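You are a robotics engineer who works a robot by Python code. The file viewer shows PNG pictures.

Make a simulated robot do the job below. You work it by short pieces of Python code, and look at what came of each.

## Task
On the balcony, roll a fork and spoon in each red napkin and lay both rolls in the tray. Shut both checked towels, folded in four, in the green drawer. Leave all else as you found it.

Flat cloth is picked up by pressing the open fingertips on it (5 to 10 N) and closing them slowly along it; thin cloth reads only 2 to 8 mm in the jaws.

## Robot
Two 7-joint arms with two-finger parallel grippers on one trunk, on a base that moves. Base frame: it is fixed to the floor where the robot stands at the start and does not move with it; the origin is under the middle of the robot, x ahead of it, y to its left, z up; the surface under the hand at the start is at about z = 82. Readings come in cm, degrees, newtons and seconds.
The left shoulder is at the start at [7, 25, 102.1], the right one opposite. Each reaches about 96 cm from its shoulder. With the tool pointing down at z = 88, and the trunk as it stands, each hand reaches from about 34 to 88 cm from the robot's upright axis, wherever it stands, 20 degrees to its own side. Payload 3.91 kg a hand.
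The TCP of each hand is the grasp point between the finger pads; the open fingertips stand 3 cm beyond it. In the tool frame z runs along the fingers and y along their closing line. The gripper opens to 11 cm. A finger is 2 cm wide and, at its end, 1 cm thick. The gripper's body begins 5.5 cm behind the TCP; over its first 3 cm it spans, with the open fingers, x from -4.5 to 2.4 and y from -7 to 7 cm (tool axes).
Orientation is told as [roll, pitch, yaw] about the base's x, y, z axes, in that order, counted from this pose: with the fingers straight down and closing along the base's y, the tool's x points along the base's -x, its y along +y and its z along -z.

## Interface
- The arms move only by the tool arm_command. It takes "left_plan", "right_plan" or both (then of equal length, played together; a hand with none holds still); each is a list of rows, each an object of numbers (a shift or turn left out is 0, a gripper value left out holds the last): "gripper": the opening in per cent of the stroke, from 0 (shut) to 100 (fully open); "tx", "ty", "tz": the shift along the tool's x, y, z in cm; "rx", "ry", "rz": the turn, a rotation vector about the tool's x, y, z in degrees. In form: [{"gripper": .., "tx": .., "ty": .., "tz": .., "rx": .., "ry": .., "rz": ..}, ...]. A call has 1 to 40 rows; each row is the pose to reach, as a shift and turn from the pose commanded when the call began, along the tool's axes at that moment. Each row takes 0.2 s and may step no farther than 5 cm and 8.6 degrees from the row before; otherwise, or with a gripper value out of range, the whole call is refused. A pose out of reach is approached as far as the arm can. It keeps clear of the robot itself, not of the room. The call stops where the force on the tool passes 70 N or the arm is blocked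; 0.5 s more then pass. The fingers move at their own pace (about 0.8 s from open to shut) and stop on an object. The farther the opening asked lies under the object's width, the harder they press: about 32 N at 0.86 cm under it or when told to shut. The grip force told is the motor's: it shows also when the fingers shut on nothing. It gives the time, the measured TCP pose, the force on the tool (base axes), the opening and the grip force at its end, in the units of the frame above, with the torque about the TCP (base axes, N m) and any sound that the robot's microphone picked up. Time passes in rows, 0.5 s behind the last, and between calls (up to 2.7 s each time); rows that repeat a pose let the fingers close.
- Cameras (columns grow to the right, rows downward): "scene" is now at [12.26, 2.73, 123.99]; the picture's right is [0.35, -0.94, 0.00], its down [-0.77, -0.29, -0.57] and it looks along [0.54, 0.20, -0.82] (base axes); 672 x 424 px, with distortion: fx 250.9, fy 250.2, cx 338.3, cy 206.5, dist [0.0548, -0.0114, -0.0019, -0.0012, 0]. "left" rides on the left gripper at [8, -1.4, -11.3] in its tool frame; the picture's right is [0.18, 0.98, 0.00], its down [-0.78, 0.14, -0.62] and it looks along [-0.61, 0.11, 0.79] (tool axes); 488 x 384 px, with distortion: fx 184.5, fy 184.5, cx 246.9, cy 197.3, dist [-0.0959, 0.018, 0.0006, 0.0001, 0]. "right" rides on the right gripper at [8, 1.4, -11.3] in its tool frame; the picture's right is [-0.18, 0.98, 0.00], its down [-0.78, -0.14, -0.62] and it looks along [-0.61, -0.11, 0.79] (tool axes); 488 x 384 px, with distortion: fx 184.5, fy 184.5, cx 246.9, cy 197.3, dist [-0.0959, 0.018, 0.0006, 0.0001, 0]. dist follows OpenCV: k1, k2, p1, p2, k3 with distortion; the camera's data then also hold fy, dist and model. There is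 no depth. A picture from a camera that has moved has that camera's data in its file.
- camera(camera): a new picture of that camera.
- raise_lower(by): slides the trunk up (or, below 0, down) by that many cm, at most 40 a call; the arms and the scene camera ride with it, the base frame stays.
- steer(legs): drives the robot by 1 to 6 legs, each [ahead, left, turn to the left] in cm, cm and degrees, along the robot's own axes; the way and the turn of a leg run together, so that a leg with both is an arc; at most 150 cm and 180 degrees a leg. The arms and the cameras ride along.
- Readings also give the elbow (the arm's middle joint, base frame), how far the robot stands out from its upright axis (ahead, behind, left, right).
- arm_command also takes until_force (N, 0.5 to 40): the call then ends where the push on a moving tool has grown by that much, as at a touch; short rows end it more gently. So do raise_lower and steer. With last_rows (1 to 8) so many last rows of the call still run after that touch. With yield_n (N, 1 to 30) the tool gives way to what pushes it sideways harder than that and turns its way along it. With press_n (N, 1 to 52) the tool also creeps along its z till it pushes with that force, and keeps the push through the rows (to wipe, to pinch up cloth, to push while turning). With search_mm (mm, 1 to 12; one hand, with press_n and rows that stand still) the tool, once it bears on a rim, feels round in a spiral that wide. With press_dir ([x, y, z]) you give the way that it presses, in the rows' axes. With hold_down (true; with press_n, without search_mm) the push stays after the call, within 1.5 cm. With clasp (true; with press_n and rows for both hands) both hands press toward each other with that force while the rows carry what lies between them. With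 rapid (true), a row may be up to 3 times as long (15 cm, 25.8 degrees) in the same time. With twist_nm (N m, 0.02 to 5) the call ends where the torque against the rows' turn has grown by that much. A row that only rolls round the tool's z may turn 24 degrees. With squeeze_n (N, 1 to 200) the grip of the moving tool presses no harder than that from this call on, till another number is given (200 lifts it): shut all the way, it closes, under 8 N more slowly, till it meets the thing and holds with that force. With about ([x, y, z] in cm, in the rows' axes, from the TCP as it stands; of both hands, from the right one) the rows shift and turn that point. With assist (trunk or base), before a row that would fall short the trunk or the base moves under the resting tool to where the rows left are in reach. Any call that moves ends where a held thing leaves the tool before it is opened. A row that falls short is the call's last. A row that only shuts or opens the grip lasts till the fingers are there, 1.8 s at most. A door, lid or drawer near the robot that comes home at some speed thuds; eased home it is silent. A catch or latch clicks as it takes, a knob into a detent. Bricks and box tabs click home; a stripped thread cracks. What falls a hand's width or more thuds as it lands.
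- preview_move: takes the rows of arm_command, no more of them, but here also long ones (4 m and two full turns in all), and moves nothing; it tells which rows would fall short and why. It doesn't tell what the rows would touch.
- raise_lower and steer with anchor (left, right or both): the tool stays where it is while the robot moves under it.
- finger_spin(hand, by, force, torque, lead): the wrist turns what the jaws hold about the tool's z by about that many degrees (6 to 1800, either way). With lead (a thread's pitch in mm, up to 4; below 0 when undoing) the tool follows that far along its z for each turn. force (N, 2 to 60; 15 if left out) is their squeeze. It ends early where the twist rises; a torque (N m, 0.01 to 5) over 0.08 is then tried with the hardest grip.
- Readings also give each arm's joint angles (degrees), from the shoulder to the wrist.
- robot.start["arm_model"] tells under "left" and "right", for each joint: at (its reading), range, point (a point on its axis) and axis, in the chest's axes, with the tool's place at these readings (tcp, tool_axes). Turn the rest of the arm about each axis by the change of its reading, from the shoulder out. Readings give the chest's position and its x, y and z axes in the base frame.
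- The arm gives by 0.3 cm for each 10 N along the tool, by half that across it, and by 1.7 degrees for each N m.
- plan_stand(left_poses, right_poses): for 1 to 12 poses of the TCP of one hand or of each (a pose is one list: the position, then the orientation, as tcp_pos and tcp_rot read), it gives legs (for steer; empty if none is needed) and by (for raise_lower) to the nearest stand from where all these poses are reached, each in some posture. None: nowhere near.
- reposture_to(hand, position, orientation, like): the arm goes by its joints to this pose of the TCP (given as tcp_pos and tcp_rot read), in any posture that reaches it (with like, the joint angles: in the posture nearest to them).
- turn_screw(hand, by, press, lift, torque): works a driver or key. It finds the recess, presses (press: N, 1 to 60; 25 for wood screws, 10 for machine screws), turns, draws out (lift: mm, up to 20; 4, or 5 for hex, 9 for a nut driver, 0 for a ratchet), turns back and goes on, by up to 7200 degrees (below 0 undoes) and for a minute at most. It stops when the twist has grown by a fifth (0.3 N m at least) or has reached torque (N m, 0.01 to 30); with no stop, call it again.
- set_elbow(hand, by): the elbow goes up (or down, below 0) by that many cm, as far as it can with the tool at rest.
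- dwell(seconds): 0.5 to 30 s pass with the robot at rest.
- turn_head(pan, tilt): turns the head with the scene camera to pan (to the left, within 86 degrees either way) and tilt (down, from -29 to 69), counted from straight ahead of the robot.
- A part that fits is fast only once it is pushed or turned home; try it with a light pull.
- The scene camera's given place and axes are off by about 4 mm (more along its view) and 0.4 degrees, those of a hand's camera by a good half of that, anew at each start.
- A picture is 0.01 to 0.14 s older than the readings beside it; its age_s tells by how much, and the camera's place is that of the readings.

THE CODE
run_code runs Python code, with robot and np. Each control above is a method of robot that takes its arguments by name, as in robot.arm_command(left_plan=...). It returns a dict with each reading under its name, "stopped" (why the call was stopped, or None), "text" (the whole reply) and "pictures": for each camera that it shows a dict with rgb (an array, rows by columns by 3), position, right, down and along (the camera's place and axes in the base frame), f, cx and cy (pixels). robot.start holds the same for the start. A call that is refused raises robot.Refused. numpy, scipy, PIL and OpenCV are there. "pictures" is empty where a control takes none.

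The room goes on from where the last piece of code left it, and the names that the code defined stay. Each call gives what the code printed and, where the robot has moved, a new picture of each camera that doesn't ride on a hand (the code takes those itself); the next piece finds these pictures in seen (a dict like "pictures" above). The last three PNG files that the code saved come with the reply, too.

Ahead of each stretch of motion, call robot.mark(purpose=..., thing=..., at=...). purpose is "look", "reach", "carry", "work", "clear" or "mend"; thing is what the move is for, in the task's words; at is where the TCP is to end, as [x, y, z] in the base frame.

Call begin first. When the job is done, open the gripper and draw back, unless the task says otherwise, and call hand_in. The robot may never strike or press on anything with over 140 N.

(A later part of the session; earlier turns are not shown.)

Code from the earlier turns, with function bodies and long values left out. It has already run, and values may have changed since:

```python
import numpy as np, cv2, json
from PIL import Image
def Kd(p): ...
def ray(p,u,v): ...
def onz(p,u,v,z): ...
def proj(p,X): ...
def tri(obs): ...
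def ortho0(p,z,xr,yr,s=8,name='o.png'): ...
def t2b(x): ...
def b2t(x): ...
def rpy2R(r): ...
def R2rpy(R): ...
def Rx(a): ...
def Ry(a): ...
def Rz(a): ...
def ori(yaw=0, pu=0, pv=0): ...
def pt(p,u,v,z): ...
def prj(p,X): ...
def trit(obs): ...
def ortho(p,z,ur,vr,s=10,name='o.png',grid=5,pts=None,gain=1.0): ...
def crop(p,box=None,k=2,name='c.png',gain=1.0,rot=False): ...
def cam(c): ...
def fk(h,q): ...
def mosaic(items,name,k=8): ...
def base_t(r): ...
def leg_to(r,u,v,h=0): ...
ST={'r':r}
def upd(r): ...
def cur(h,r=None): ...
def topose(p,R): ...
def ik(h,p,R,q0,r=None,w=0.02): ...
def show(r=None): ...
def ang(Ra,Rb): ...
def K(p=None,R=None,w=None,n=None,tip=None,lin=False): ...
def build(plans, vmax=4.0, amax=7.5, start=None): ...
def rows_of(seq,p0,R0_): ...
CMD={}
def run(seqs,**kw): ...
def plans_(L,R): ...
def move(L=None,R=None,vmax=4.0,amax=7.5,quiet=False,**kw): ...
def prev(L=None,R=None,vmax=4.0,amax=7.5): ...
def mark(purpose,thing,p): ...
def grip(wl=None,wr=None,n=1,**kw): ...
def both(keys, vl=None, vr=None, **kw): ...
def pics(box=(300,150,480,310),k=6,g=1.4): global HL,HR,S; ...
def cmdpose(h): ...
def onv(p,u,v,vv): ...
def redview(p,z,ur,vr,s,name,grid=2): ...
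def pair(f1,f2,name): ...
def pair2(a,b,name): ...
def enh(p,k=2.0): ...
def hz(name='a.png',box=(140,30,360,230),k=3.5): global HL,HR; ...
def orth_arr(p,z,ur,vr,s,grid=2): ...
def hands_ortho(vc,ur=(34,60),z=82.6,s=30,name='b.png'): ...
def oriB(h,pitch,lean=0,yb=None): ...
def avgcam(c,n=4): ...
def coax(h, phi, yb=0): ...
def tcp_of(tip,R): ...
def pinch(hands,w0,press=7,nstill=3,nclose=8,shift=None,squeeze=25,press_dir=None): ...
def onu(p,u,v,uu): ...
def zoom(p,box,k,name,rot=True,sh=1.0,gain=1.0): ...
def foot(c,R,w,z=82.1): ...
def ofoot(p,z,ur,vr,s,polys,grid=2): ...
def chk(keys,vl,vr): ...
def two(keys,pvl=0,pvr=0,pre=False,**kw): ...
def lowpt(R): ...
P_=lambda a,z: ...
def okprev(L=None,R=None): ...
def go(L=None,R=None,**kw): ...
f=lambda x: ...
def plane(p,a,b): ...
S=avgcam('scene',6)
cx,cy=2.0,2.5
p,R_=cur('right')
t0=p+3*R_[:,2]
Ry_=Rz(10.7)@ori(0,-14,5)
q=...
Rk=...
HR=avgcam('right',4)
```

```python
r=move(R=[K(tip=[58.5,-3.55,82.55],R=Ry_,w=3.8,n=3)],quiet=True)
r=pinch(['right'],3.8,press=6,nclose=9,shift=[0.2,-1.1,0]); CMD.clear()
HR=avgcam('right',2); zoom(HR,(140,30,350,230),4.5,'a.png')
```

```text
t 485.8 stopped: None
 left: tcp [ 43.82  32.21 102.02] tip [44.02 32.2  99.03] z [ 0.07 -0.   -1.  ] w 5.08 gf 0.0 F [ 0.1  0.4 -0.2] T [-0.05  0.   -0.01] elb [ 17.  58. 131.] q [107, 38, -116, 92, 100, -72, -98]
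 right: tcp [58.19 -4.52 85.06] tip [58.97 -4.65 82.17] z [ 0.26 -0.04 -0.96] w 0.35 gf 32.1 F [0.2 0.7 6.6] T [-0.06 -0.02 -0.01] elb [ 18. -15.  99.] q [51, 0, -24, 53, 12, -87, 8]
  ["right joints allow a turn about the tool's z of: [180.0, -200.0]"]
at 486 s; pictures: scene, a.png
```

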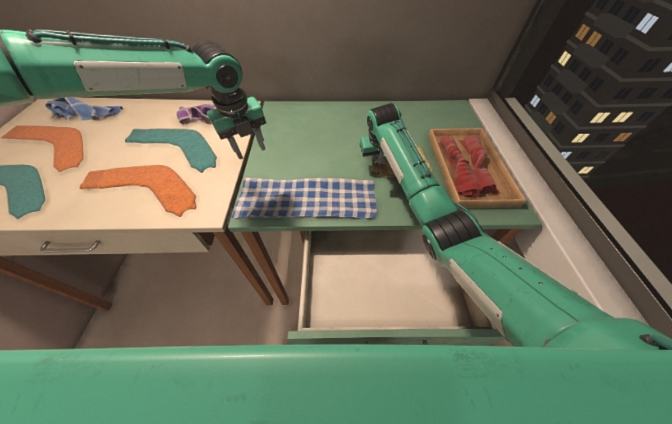

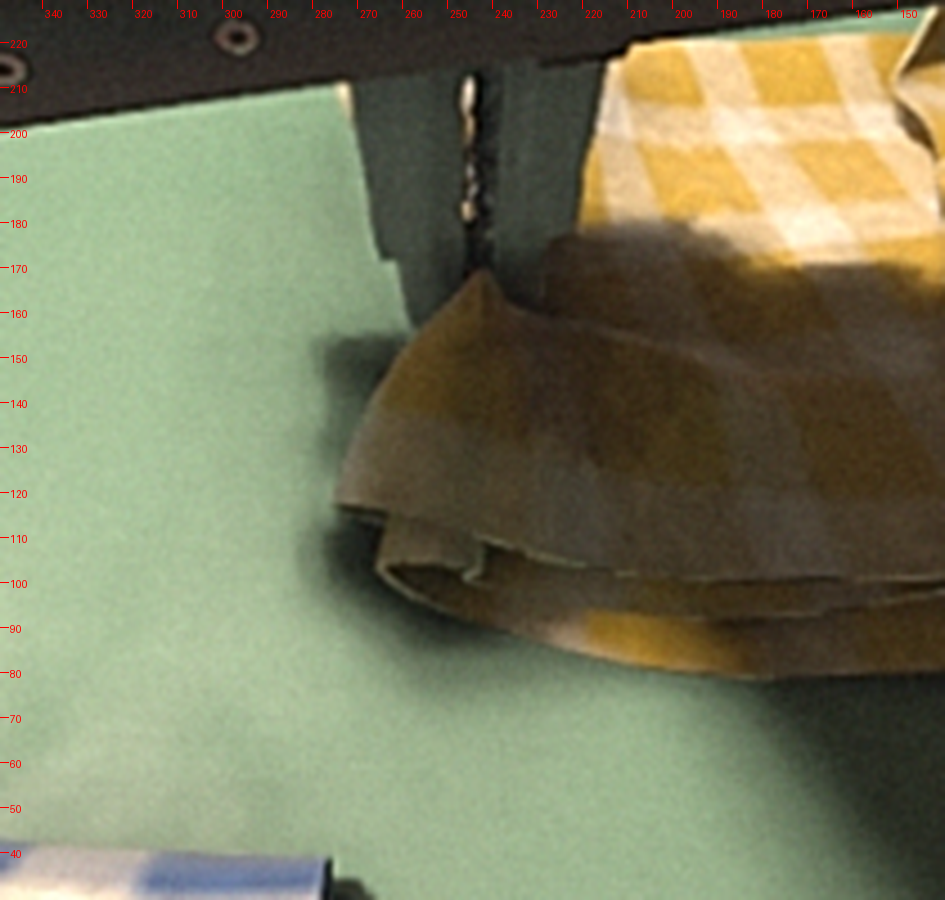

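```python
mark('carry','yellow checked towel',[22,-4,72])
Rk=[K(tip=[59,-5.8,86],R=Rz(10.7)@ori(0,-14,2),n=3),K(tip=[58.5,-10,96],R=Rz(9)@ori(0,-12,0),n=4),K(tip=[55,-11,105],R=Rz(6)@ori(0,-10,0),n=4),K(tip=[46,-8,106.5],R=Rz(2)@ori(0,-8,0),n=5)]
r=go(R=Rk)
S=avgcam('scene',8); S=avgcam('scene',3); zoom(S,(340,70,470,210),7,'c.png',rot=False,gain=1.3)
HR=avgcam('right',2); zoom(HR,(140,0,350,230),4,'a.png',gain=1.3)
HL=avgcam('left',3); zoom(HL,(0,0,488,300),3,'b.png',gain=1.2)
```

```text
16 rows: every row is in reach
t 489.8 stopped: None
 left: tcp [ 43.85  32.13 102.  ] tip [44.05 32.12 99.01] z [ 0.07 -0.   -1.  ] w 5.08 gf 0.0 F [ 0.   0.3 -0.2] T [-0.04  0.01 -0.01] elb [ 17.  58. 131.] q [107, 38, -116, 92, 100, -72, -98]
 right: tcp [ 45.55  -8.12 109.33] tip [ 45.96  -8.1  106.36] z [ 0.14  0.   -0.99] w 0.35 gf 32.0 F [ 0.   0.1 -0.4] T [-0.03 -0.01  0.02] elb [ 20. -31. 110.] q [69, 26, -47, 89, 60, -116, 44]
  ["right joints allow a turn about the tool's z of: [120.0, -220.0]"]
at 493 s; pictures: scene, c.png, a.png, b.png
```

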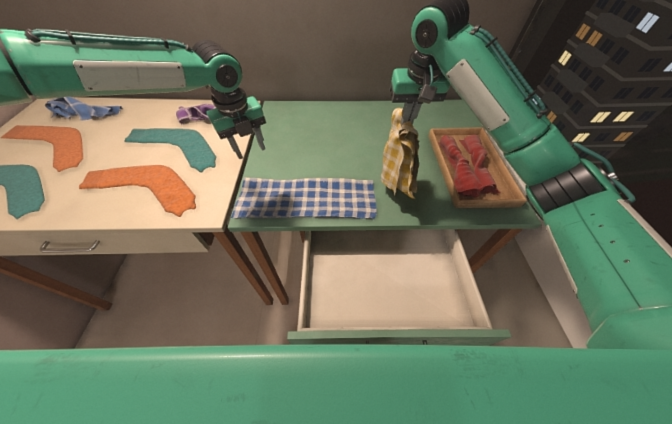

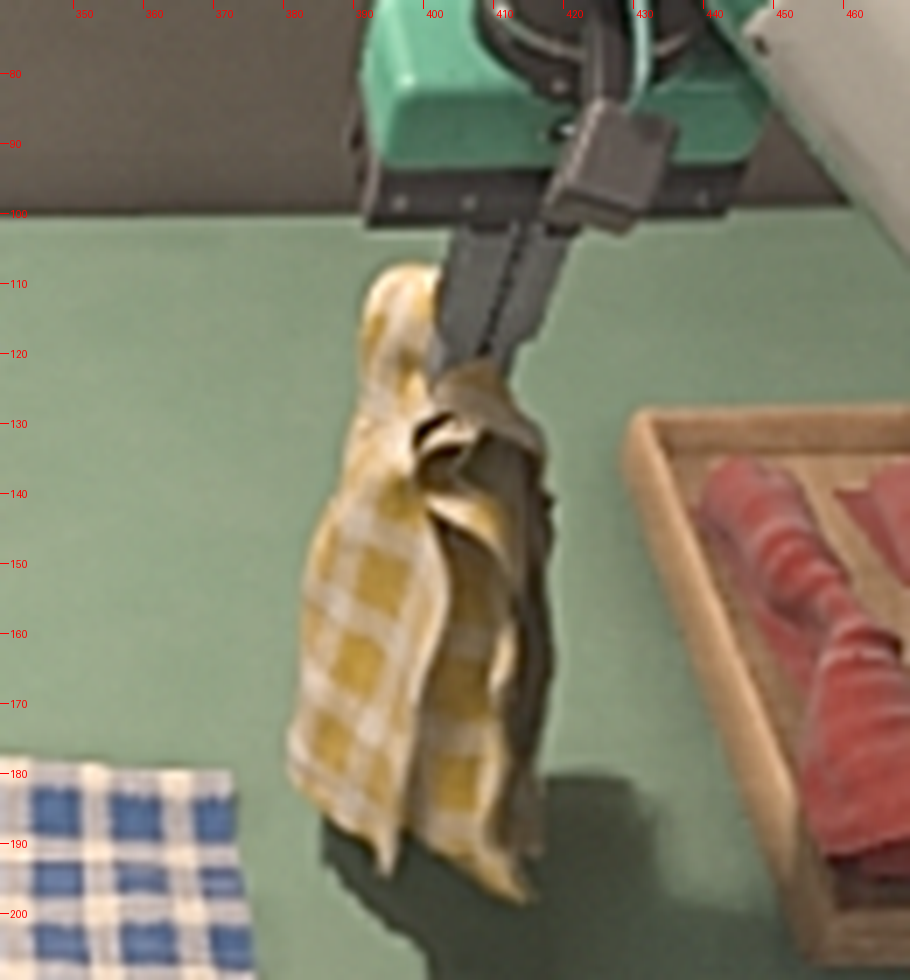

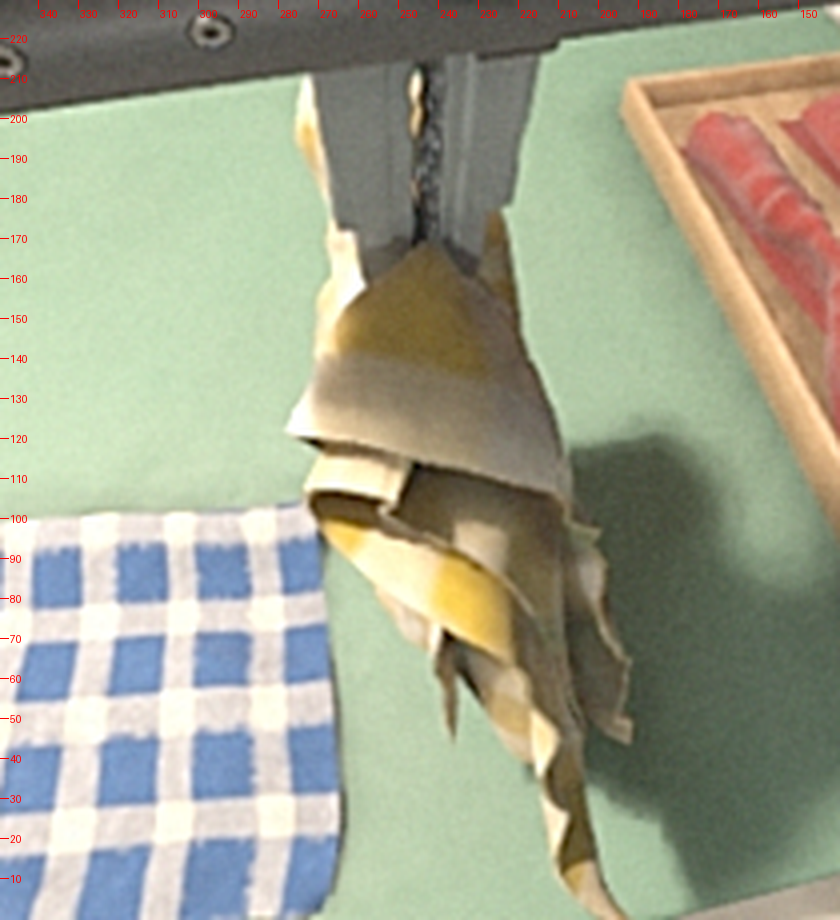

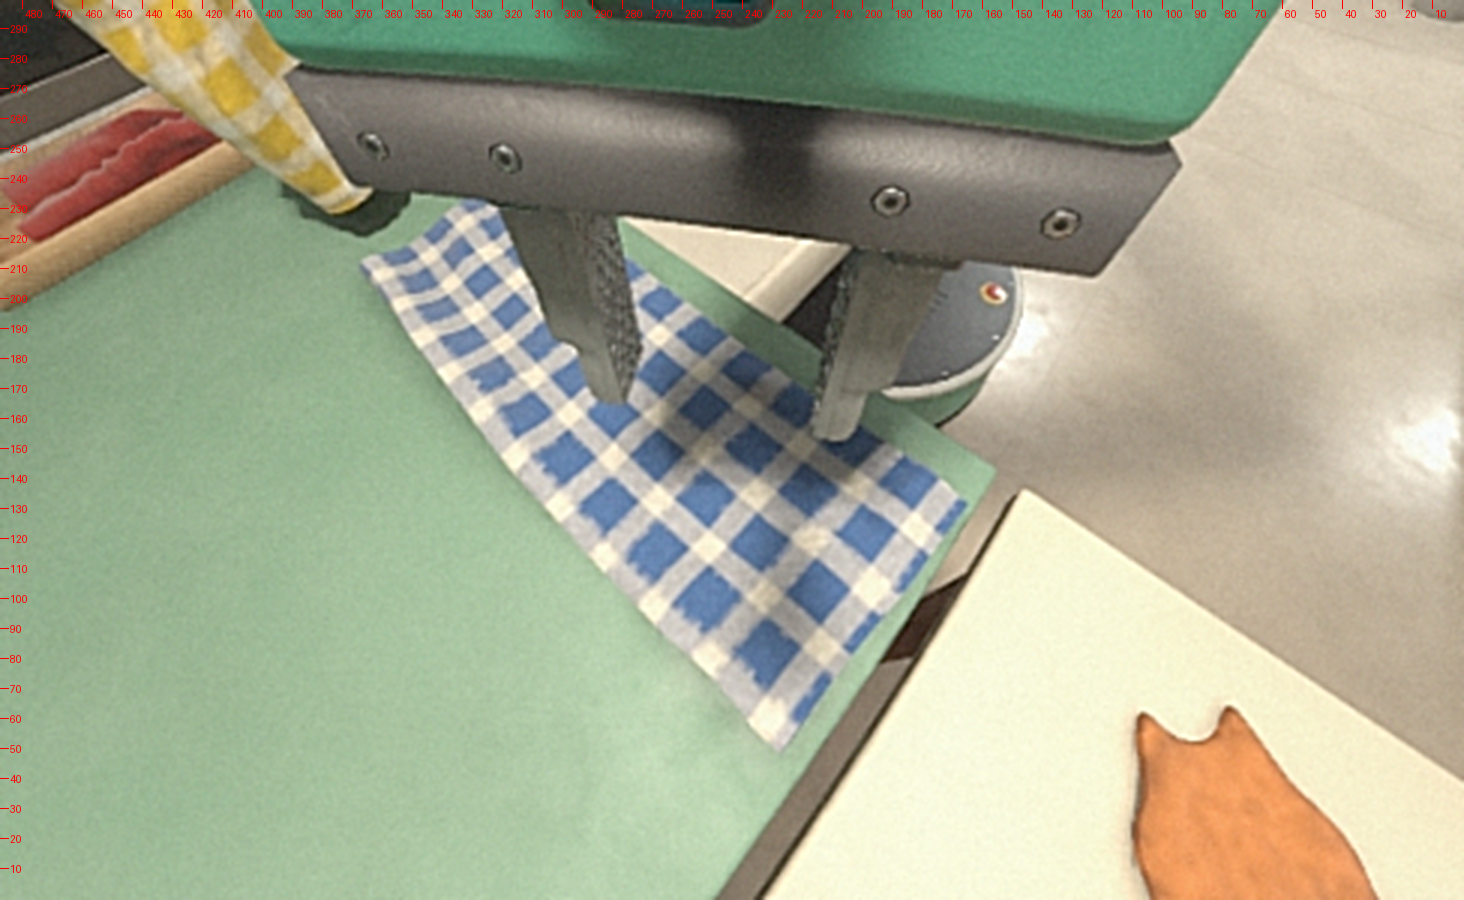

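```python
print([onu(S,x+2,y+2.5,u).tolist() for x,y,u in((394,194,39.5),(415,198,38),(416,192,40),(381,179,52))])
Rk=[K(tip=[34,-20,105],R=ori(0,-16,-8),n=5),K(tip=[24,-29,99],R=ori(0,-16,-10),n=4),K(tip=[22.5,-31,94],R=ori(0,-16,-8),n=3),K(tip=[22.5,-24,89],R=ori(0,-16,-4),n=3),K(tip=[22.5,-17,82],R=ori(0,-15,2),n=4),K(tip=[22.5,-10.5,74.5],R=ori(0,-14,8),n=4),K(tip=[22.5,-7,70.5],R=ori(0,-14,14),n=3)]
okprev(R=Rk)
q=np.array(ST['r']['right_joint angles'])
for k in Rk:
    q,e,el=ik('right',tcp_of(k['tip'],k['R']),k['R'],q); print(np.round(k['tip']),q.round(),e,el)
```

```text
[[39.5, -7.6, 87.4], [38.0, -13.5, 87.4], [40.0, -14.1, 87.7], [52.0, -6.2, 80.6]]
26 rows: every row is in reach
[ 34 -20 105] [  49.   51.  -31.  118.   70. -106.   46.] 0.0 [  6.5 -45.9 106.3]
[ 24 -29  99] [ 36.  87. -39. 129.  84. -71.  40.] 0.0 [-11.3 -55.5 120.5]
[ 22. -31.  94.] [ 31.  91. -44. 130.  78. -62.  40.] 0.0 [-12.8 -55.6 122.2]
[ 22. -24.  89.] [ 31.  75. -49. 133.  59. -74.  54.] 0.0 [ -7.3 -53.9 112.9]
[ 22. -17.  82.] [ 31.  58. -58. 130.  41. -87.  63.] 0.0 [ -1.6 -48.4 103. ]
[ 22. -10.  74.] [ 30.  42. -67. 120.  28. -94.  68.] 0.0 [  1.9 -41.2  95.9]
[22. -7. 70.] [ 31.  34. -72. 112.  21. -98.  71.] 0.0 [  3.7 -36.1  92.8]
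at 493 s; pictures: scene
```

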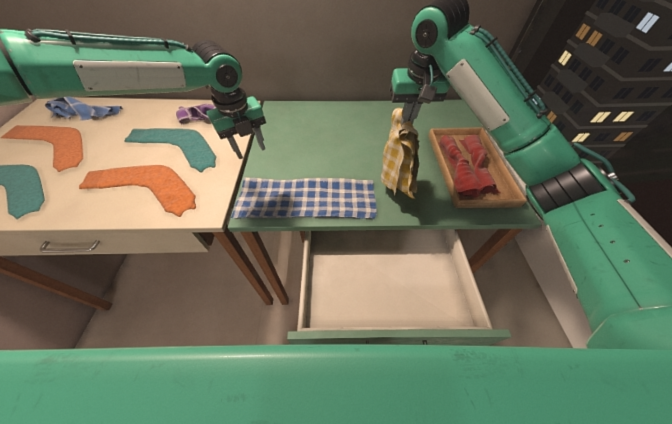

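```python
r=upd(robot.steer(legs=[leg_to(ST['r'],-21.5,18.8,0)])); CMD.clear(); print(base_t(r)); show()
Rk=[K(tip=[34,-14,105],R=ori(0,-16,-8),n=6),K(tip=[24,-27.5,100],R=ori(0,-16,-10),n=5),K(tip=[22.5,-32,93.5],R=ori(0,-16,-8),n=4)]
q=np.array(ST['r']['right_joint angles'])
for k in Rk:
    q,e,el=ik('right',tcp_of(k['tip'],k['R']),k['R'],q); print(np.round(k['tip']),q.round(),e,el)
okprev(R=Rk)
```

```text
(np.float64(-20.806251977682432), np.float64(18.88259459505462), 0.0)
t 494.2 stopped: None
 left: tcp [ 43.87  41.55 101.92] tip [44.06 41.54 98.93] z [ 0.06 -0.   -1.  ] w 5.08 gf 0.0 F [-0.   0.7 -0.3] T [-0.07 -0.01 -0.01] elb [ 17.  67. 131.] q [107, 38, -116, 92, 100, -72, -98]
 right: tcp [ 45.64   1.3  109.33] tip [ 46.05   1.31 106.36] z [ 0.14  0.   -0.99] w 0.35 gf 31.5 F [ 0.2  0.2 -0.5] T [-0.04  0.03  0.03] elb [ 20. -22. 110.] q [69, 26, -47, 89, 60, -116, 44]
[ 34 -14 105] [  47.   55.  -28.  117.   72. -104.   42.] 0.0 [  4.3 -38.4 107.1]
[ 24. -28. 100.] [ 43.  97. -48. 122.  94. -64.  25.] 0.0 [-15.6 -46.1 125.6]
[ 22. -32.  94.] [ 38. 100. -57. 119.  90. -52.  19.] 0.0 [-16.7 -45.9 127. ]
15 rows: every row is in reach
at 495 s; pictures: scene
```

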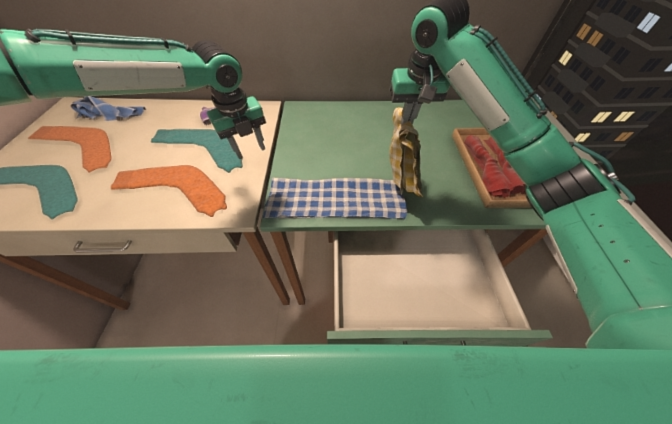

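```python
Rk=[K(tip=[33,-13,105.5],R=ori(0,-16,-8),n=6),K(tip=[23.3,-27,101.5],R=ori(0,-16,-10),n=5),K(tip=[22.5,-32.5,93.5],R=ori(0,-16,-8),n=5)]
r=go(R=Rk)
S=avgcam('scene',6); S=avgcam('scene',2); zoom(S,(440,150,640,350),5,'c.png',rot=False,gain=1.3)
HR=avgcam('right',2); zoom(HR,(100,0,450,230),3.5,'a.png',gain=1.2)
```

```text
16 rows: every row is in reach
t 501.4 stopped: None
 left: tcp [ 43.88  41.17 102.02] tip [44.08 41.16 99.03] z [ 0.07 -0.   -1.  ] w 5.08 gf 0.0 F [ 0.   0.3 -0.2] T [-0.03 -0.01 -0.01] elb [ 17.  67. 131.] q [107, 38, -116, 92, 100, -72, -98]
 right: tcp [ 21.69 -33.22  96.17] tip [ 22.51 -32.79  93.31] z [ 0.27  0.14 -0.95] w 0.35 gf 31.6 F [-0.   0.2 -0.4] T [-0.05 -0.02  0.  ] elb [-17. -46. 127.] q [39, 100, -58, 118, 91, -53, 18]
  ["right joints allow a turn about the tool's z of: [150.0, -190.0]"]
at 503 s; pictures: scene, c.png, a.png
```

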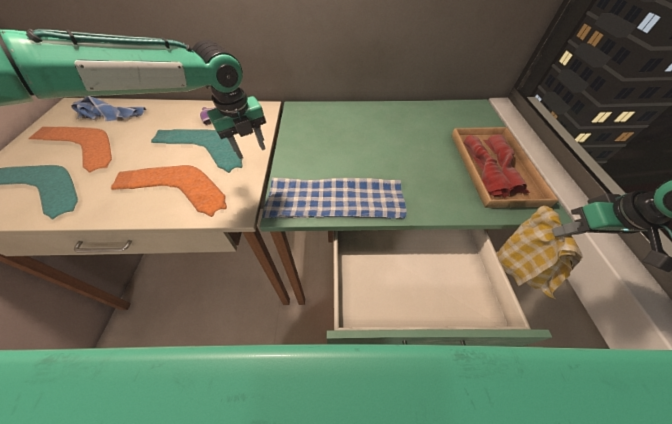

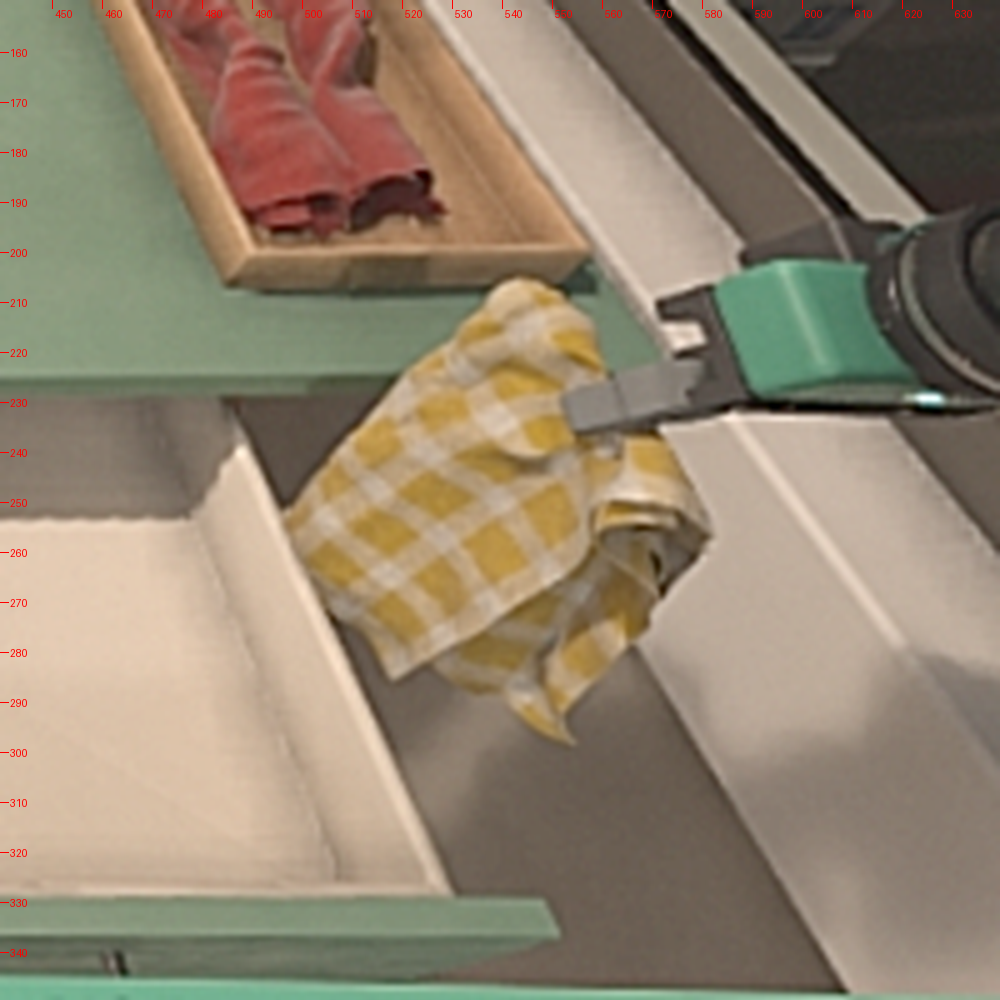

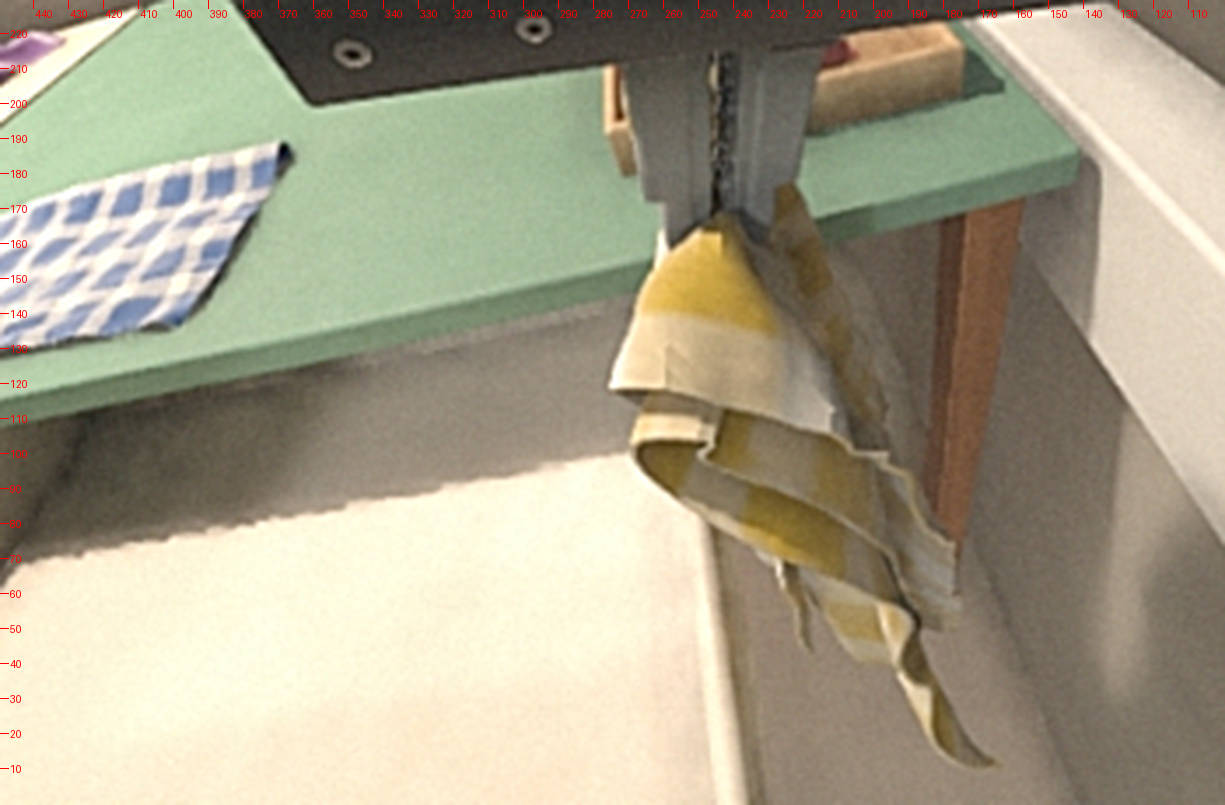

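```python
show()
```

```text
t 501.4 stopped: None
 left: tcp [ 43.88  41.17 102.02] tip [44.08 41.16 99.03] z [ 0.07 -0.   -1.  ] w 5.08 gf 0.0 F [ 0.   0.3 -0.2] T [-0.03 -0.01 -0.01] elb [ 17.  67. 131.] q [107, 38, -116, 92, 100, -72, -98]
 right: tcp [ 21.69 -33.22  96.17] tip [ 22.51 -32.79  93.31] z [ 0.27  0.14 -0.95] w 0.35 gf 31.6 F [-0.   0.2 -0.4] T [-0.05 -0.02  0.  ] elb [-17. -46. 127.] q [39, 100, -58, 118, 91, -53, 18]
  ["right joints allow a turn about the tool's z of: [150.0, -190.0]"]
at 503 s; pictures: none, as the robot has not moved
```

```python
ps=avgcam('scene',3); pr=avgcam('right',3); pl=avgcam('left',3)
Image.fromarray(ps['rgb']).resize((1344,848),Image.LANCZOS).save('a.png')
Image.fromarray(pr['rgb']).resize((976,768),Image.LANCZOS).save('b.png')
Image.fromarray(pl['rgb']).resize((976,768),Image.LANCZOS).save('c.png')
```

```text
at 503 s; pictures: a.png, b.png, c.png
```

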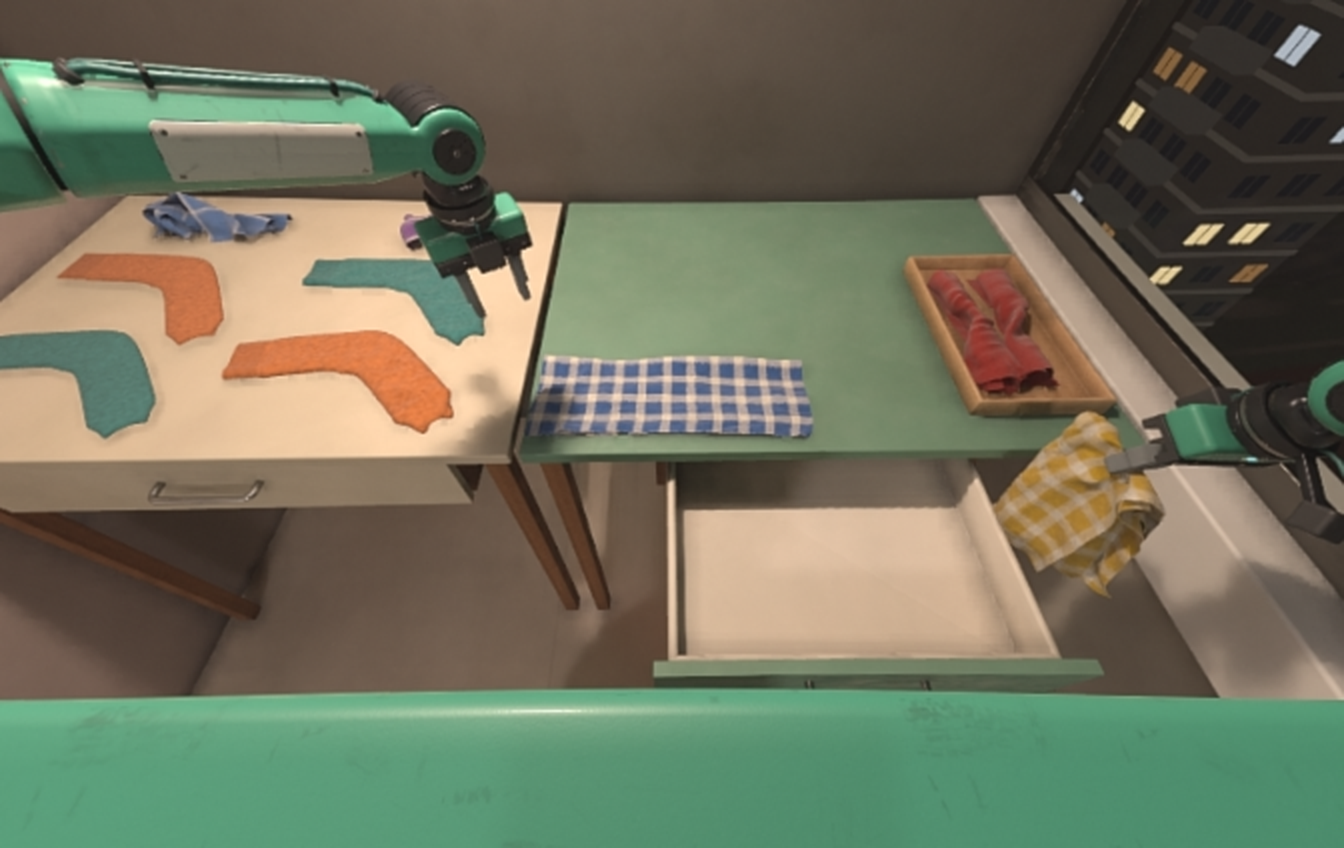

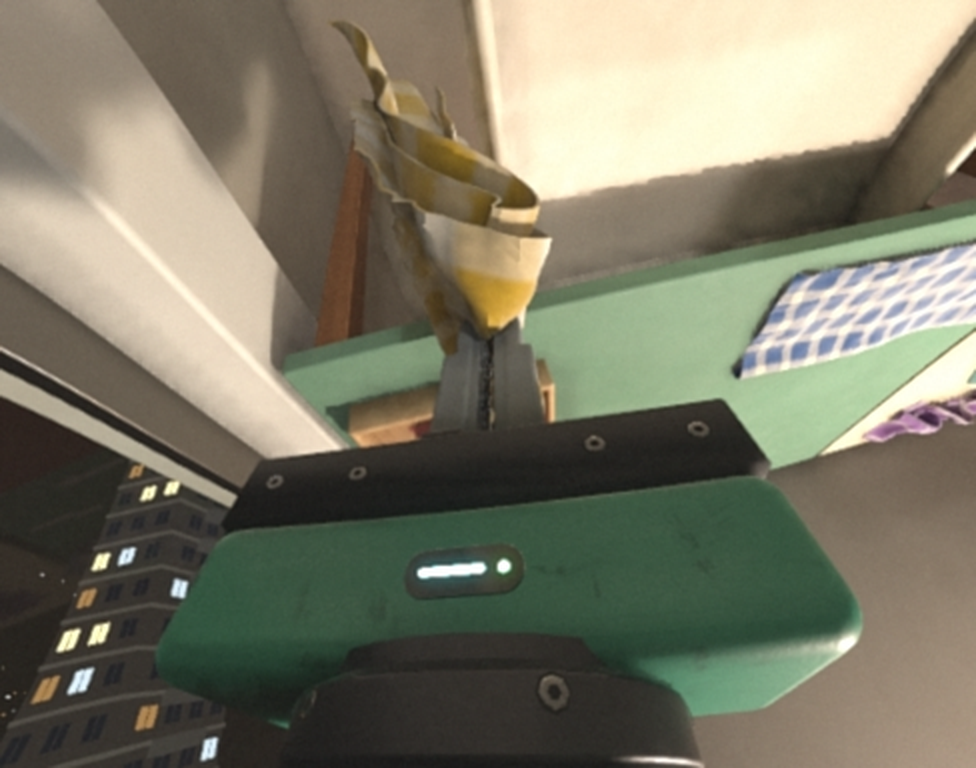

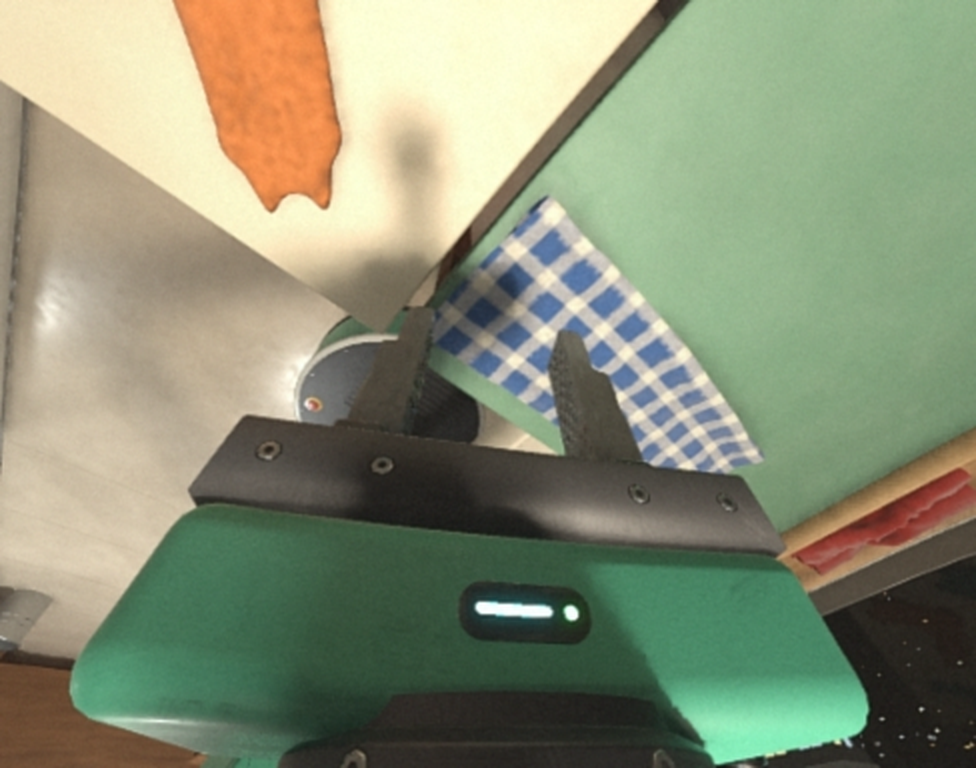

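```python
CMD.clear()
mark('carry','yellow checked towel',[22,-7,73.5])
r=go(R=[K(tip=[22.5,-24,89],R=ori(0,-16,-4),n=3),K(tip=[22.5,-17,82],R=ori(0,-15,2),n=4),K(tip=[22.5,-10.5,74.5],R=ori(0,-14,8),n=4),K(tip=[22.5,-7,71],R=ori(0,-14,14),n=3)])
ps=avgcam('scene',3); pr=avgcam('right',3)
zoom(ps,(320,190,600,370),4.5,'a.png',rot=False)
Image.fromarray(pr['rgb'][::-1,::-1]).resize((976,768),Image.LANCZOS).save('b.png')
```

```text
14 rows: every row is in reach
t 507.1 stopped: None
 left: tcp [ 43.87  41.29 101.99] tip [44.07 41.28 99.  ] z [ 0.07 -0.   -1.  ] w 5.08 gf 0.1 F [-0.2  0.3 -0.2] T [-0.03 -0.04 -0.01] elb [ 17.  67. 131.] q [107, 38, -116, 92, 100, -72, -98]
 right: tcp [22.01 -6.09 73.94] tip [22.71 -6.83 71.12] z [ 0.23 -0.25 -0.94] w 0.35 gf 32.7 F [ 0.2 -0.1 -0.2] T [0.02 0.02 0.02] elb [  1. -34.  98.] q [32, 47, -72, 117, 26, -91, 69]
  ["right joints allow a turn about the tool's z of: [170.0, -280.0]"]
at 507 s; pictures: scene, a.png, b.png
```

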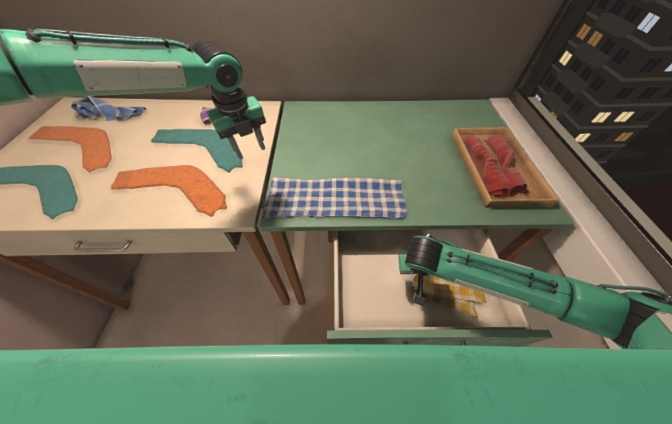

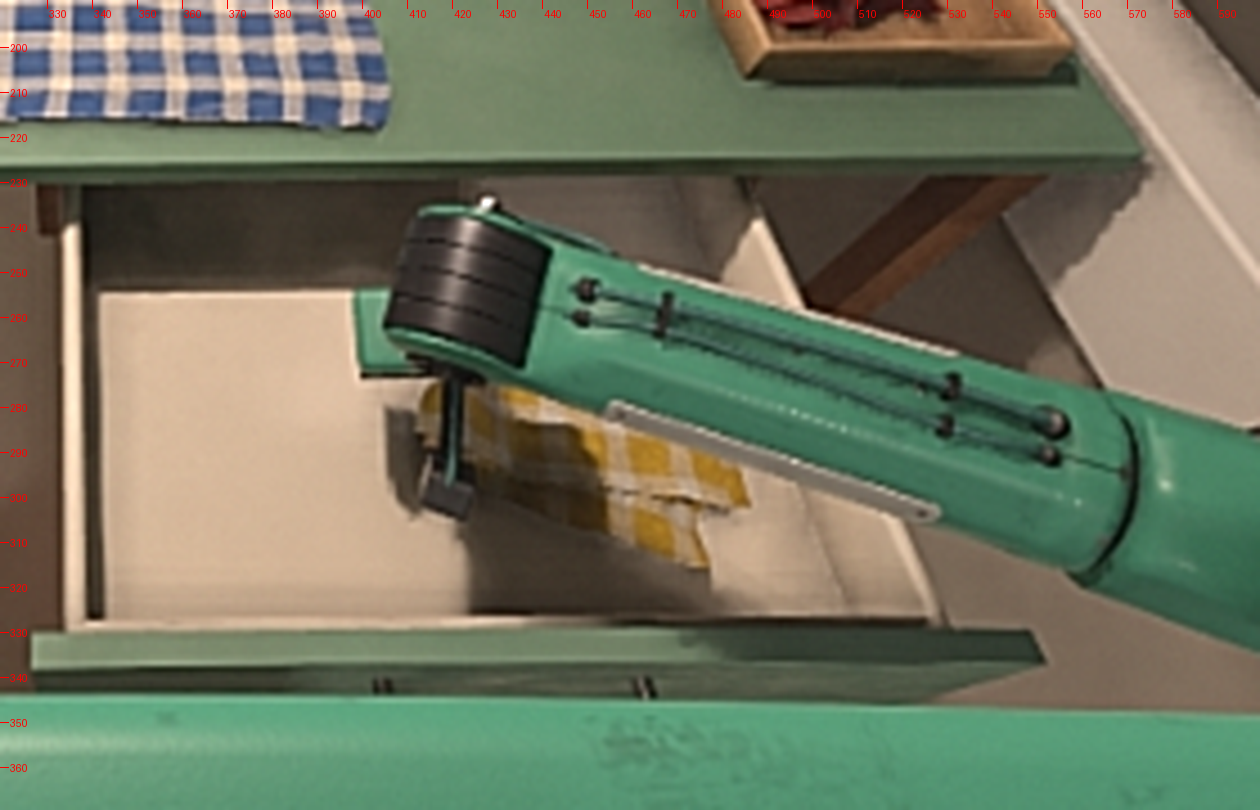

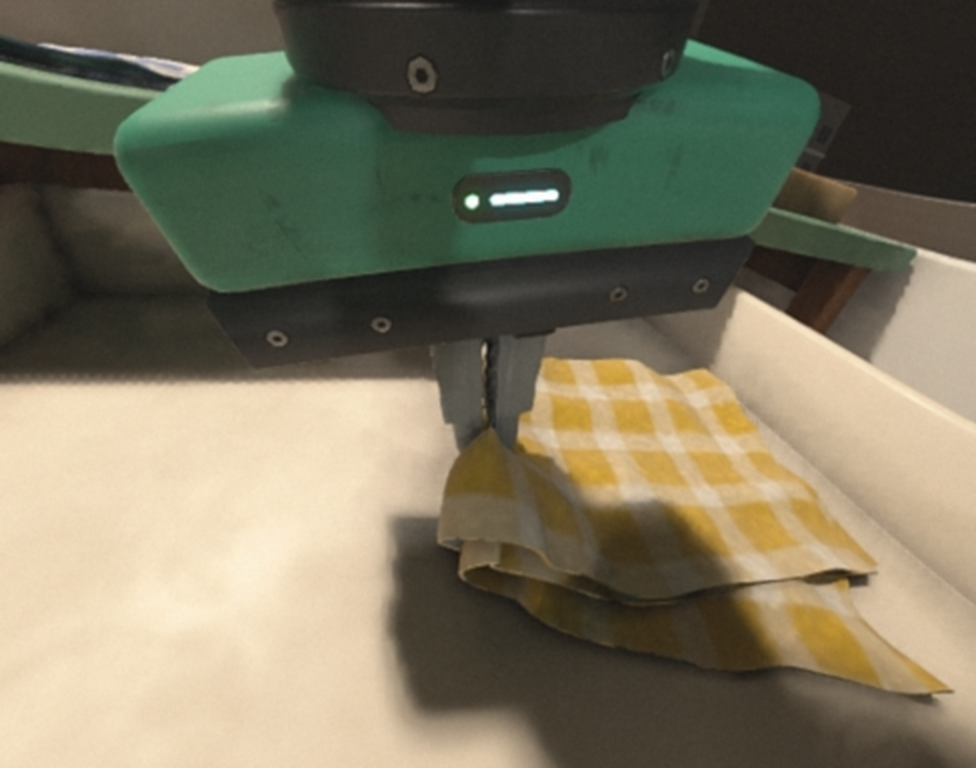

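```python
pr=avgcam('right',4); pl=avgcam('left',4)
a=ortho(pr,68.3,(5,40),(-32,3),s=24,name='a.png',grid=5)
zoom(pr,(0,20,290,220),4.5,'b.png')
Image.fromarray(pl['rgb']).resize((976,768),Image.LANCZOS).save('c.png')
# floor height by triangulating the two near corners
print(trit([(ps,320+710/4.5+2,190+567/4.5+2.5),(pr,488-950/2,384-690/2)]))
print(trit([(ps,320+750/4.5+2,190+505/4.5+2.5),(pr,488-877/2,384-572/2)]))
```

```text
(array([  9.97, -19.63,  70.92]), [0.03, 0.03])
(array([ 13.64, -23.84,  69.93]), [0.21, 0.21])
at 507 s; pictures: a.png, b.png, c.png
```

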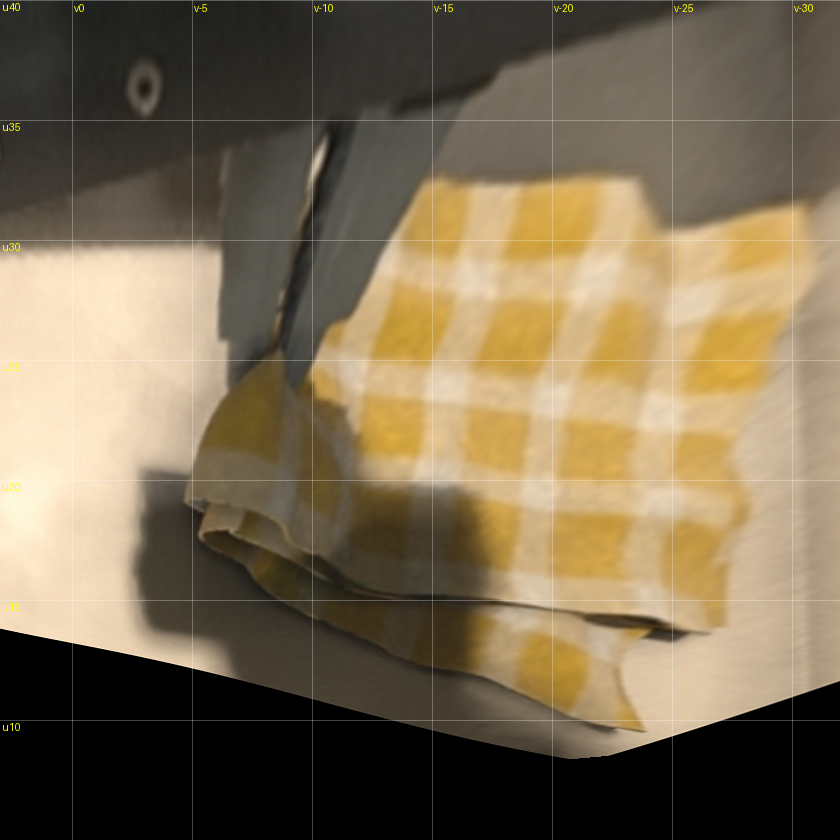

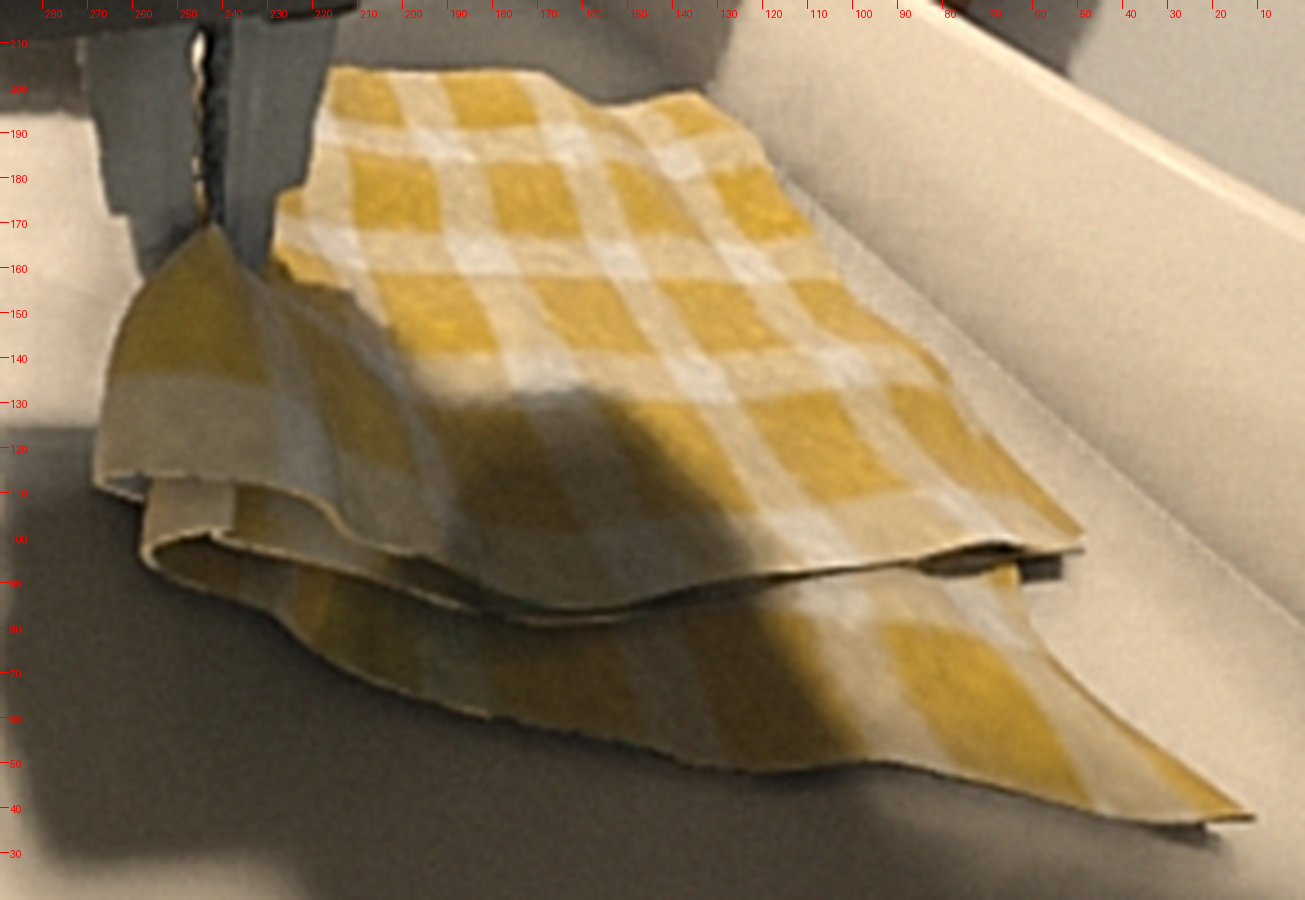

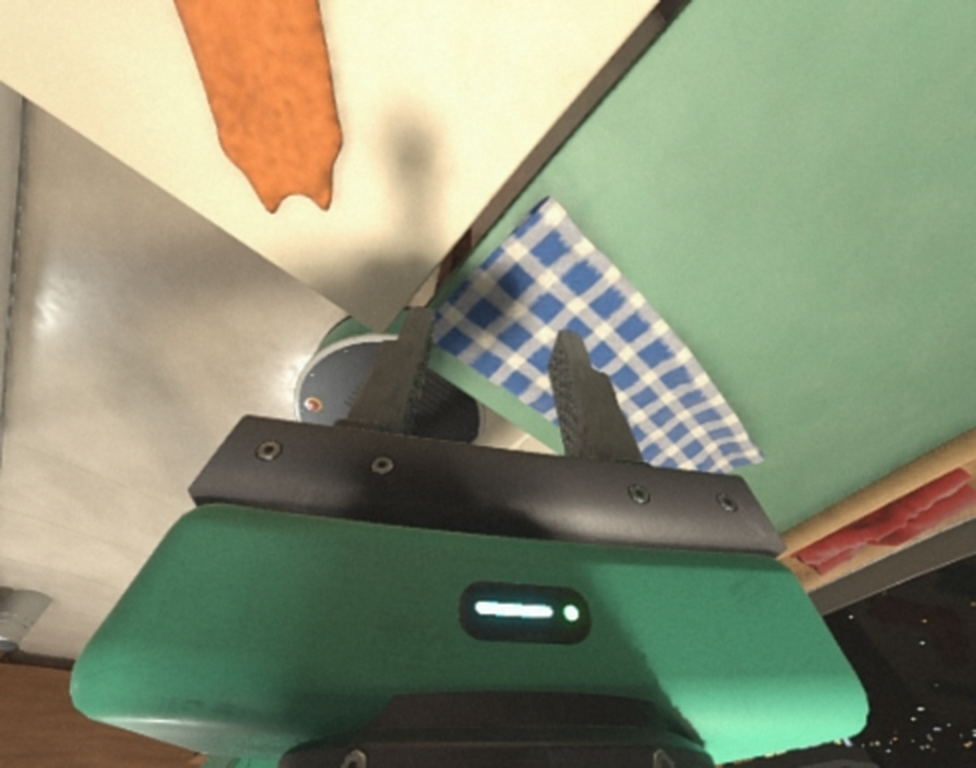

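```python
mark('carry','yellow checked towel',[22,-4.6,72])
r=move(R=[K(tip=[22.7,-5.3,69.3],R=ori(0,-13,12),n=4)],until_force=3)
pr=avgcam('right',3)
zoom(pr,(0,20,330,240),4,'b.png')
```

```text
t 508.7 stopped: stopped in row 4 (right hand): the force on the tool changed by as much as was asked; the commanded pose now lies on the row's line, as far along as the tool got
 left: tcp [ 43.87  41.29 101.98] tip [44.07 41.28 98.99] z [ 0.07 -0.   -1.  ] w 5.08 gf 0.2 F [-0.1  0.2 -0.1] T [-0.02 -0.01 -0.01] elb [ 17.  67. 131.] q [107, 38, -116, 92, 100, -72, -98]
 right: tcp [21.98 -5.07 72.72] tip [22.67 -5.72 69.87] z [ 0.23 -0.22 -0.95] w 0.35 gf 32.0 F [-0.1  0.8  0.6] T [-0.04 -0.02  0.  ] elb [  1. -34.  97.] q [31, 46, -72, 115, 26, -88, 68]
  ["right joints allow a turn about the tool's z of: [170.0, -280.0]", "stopped in row 4 (right hand): the force on the tool changed by as much as was asked; the commanded pose now lies on the row's line, as far along as the tool got"]
at 509 s; pictures: scene, b.png
```

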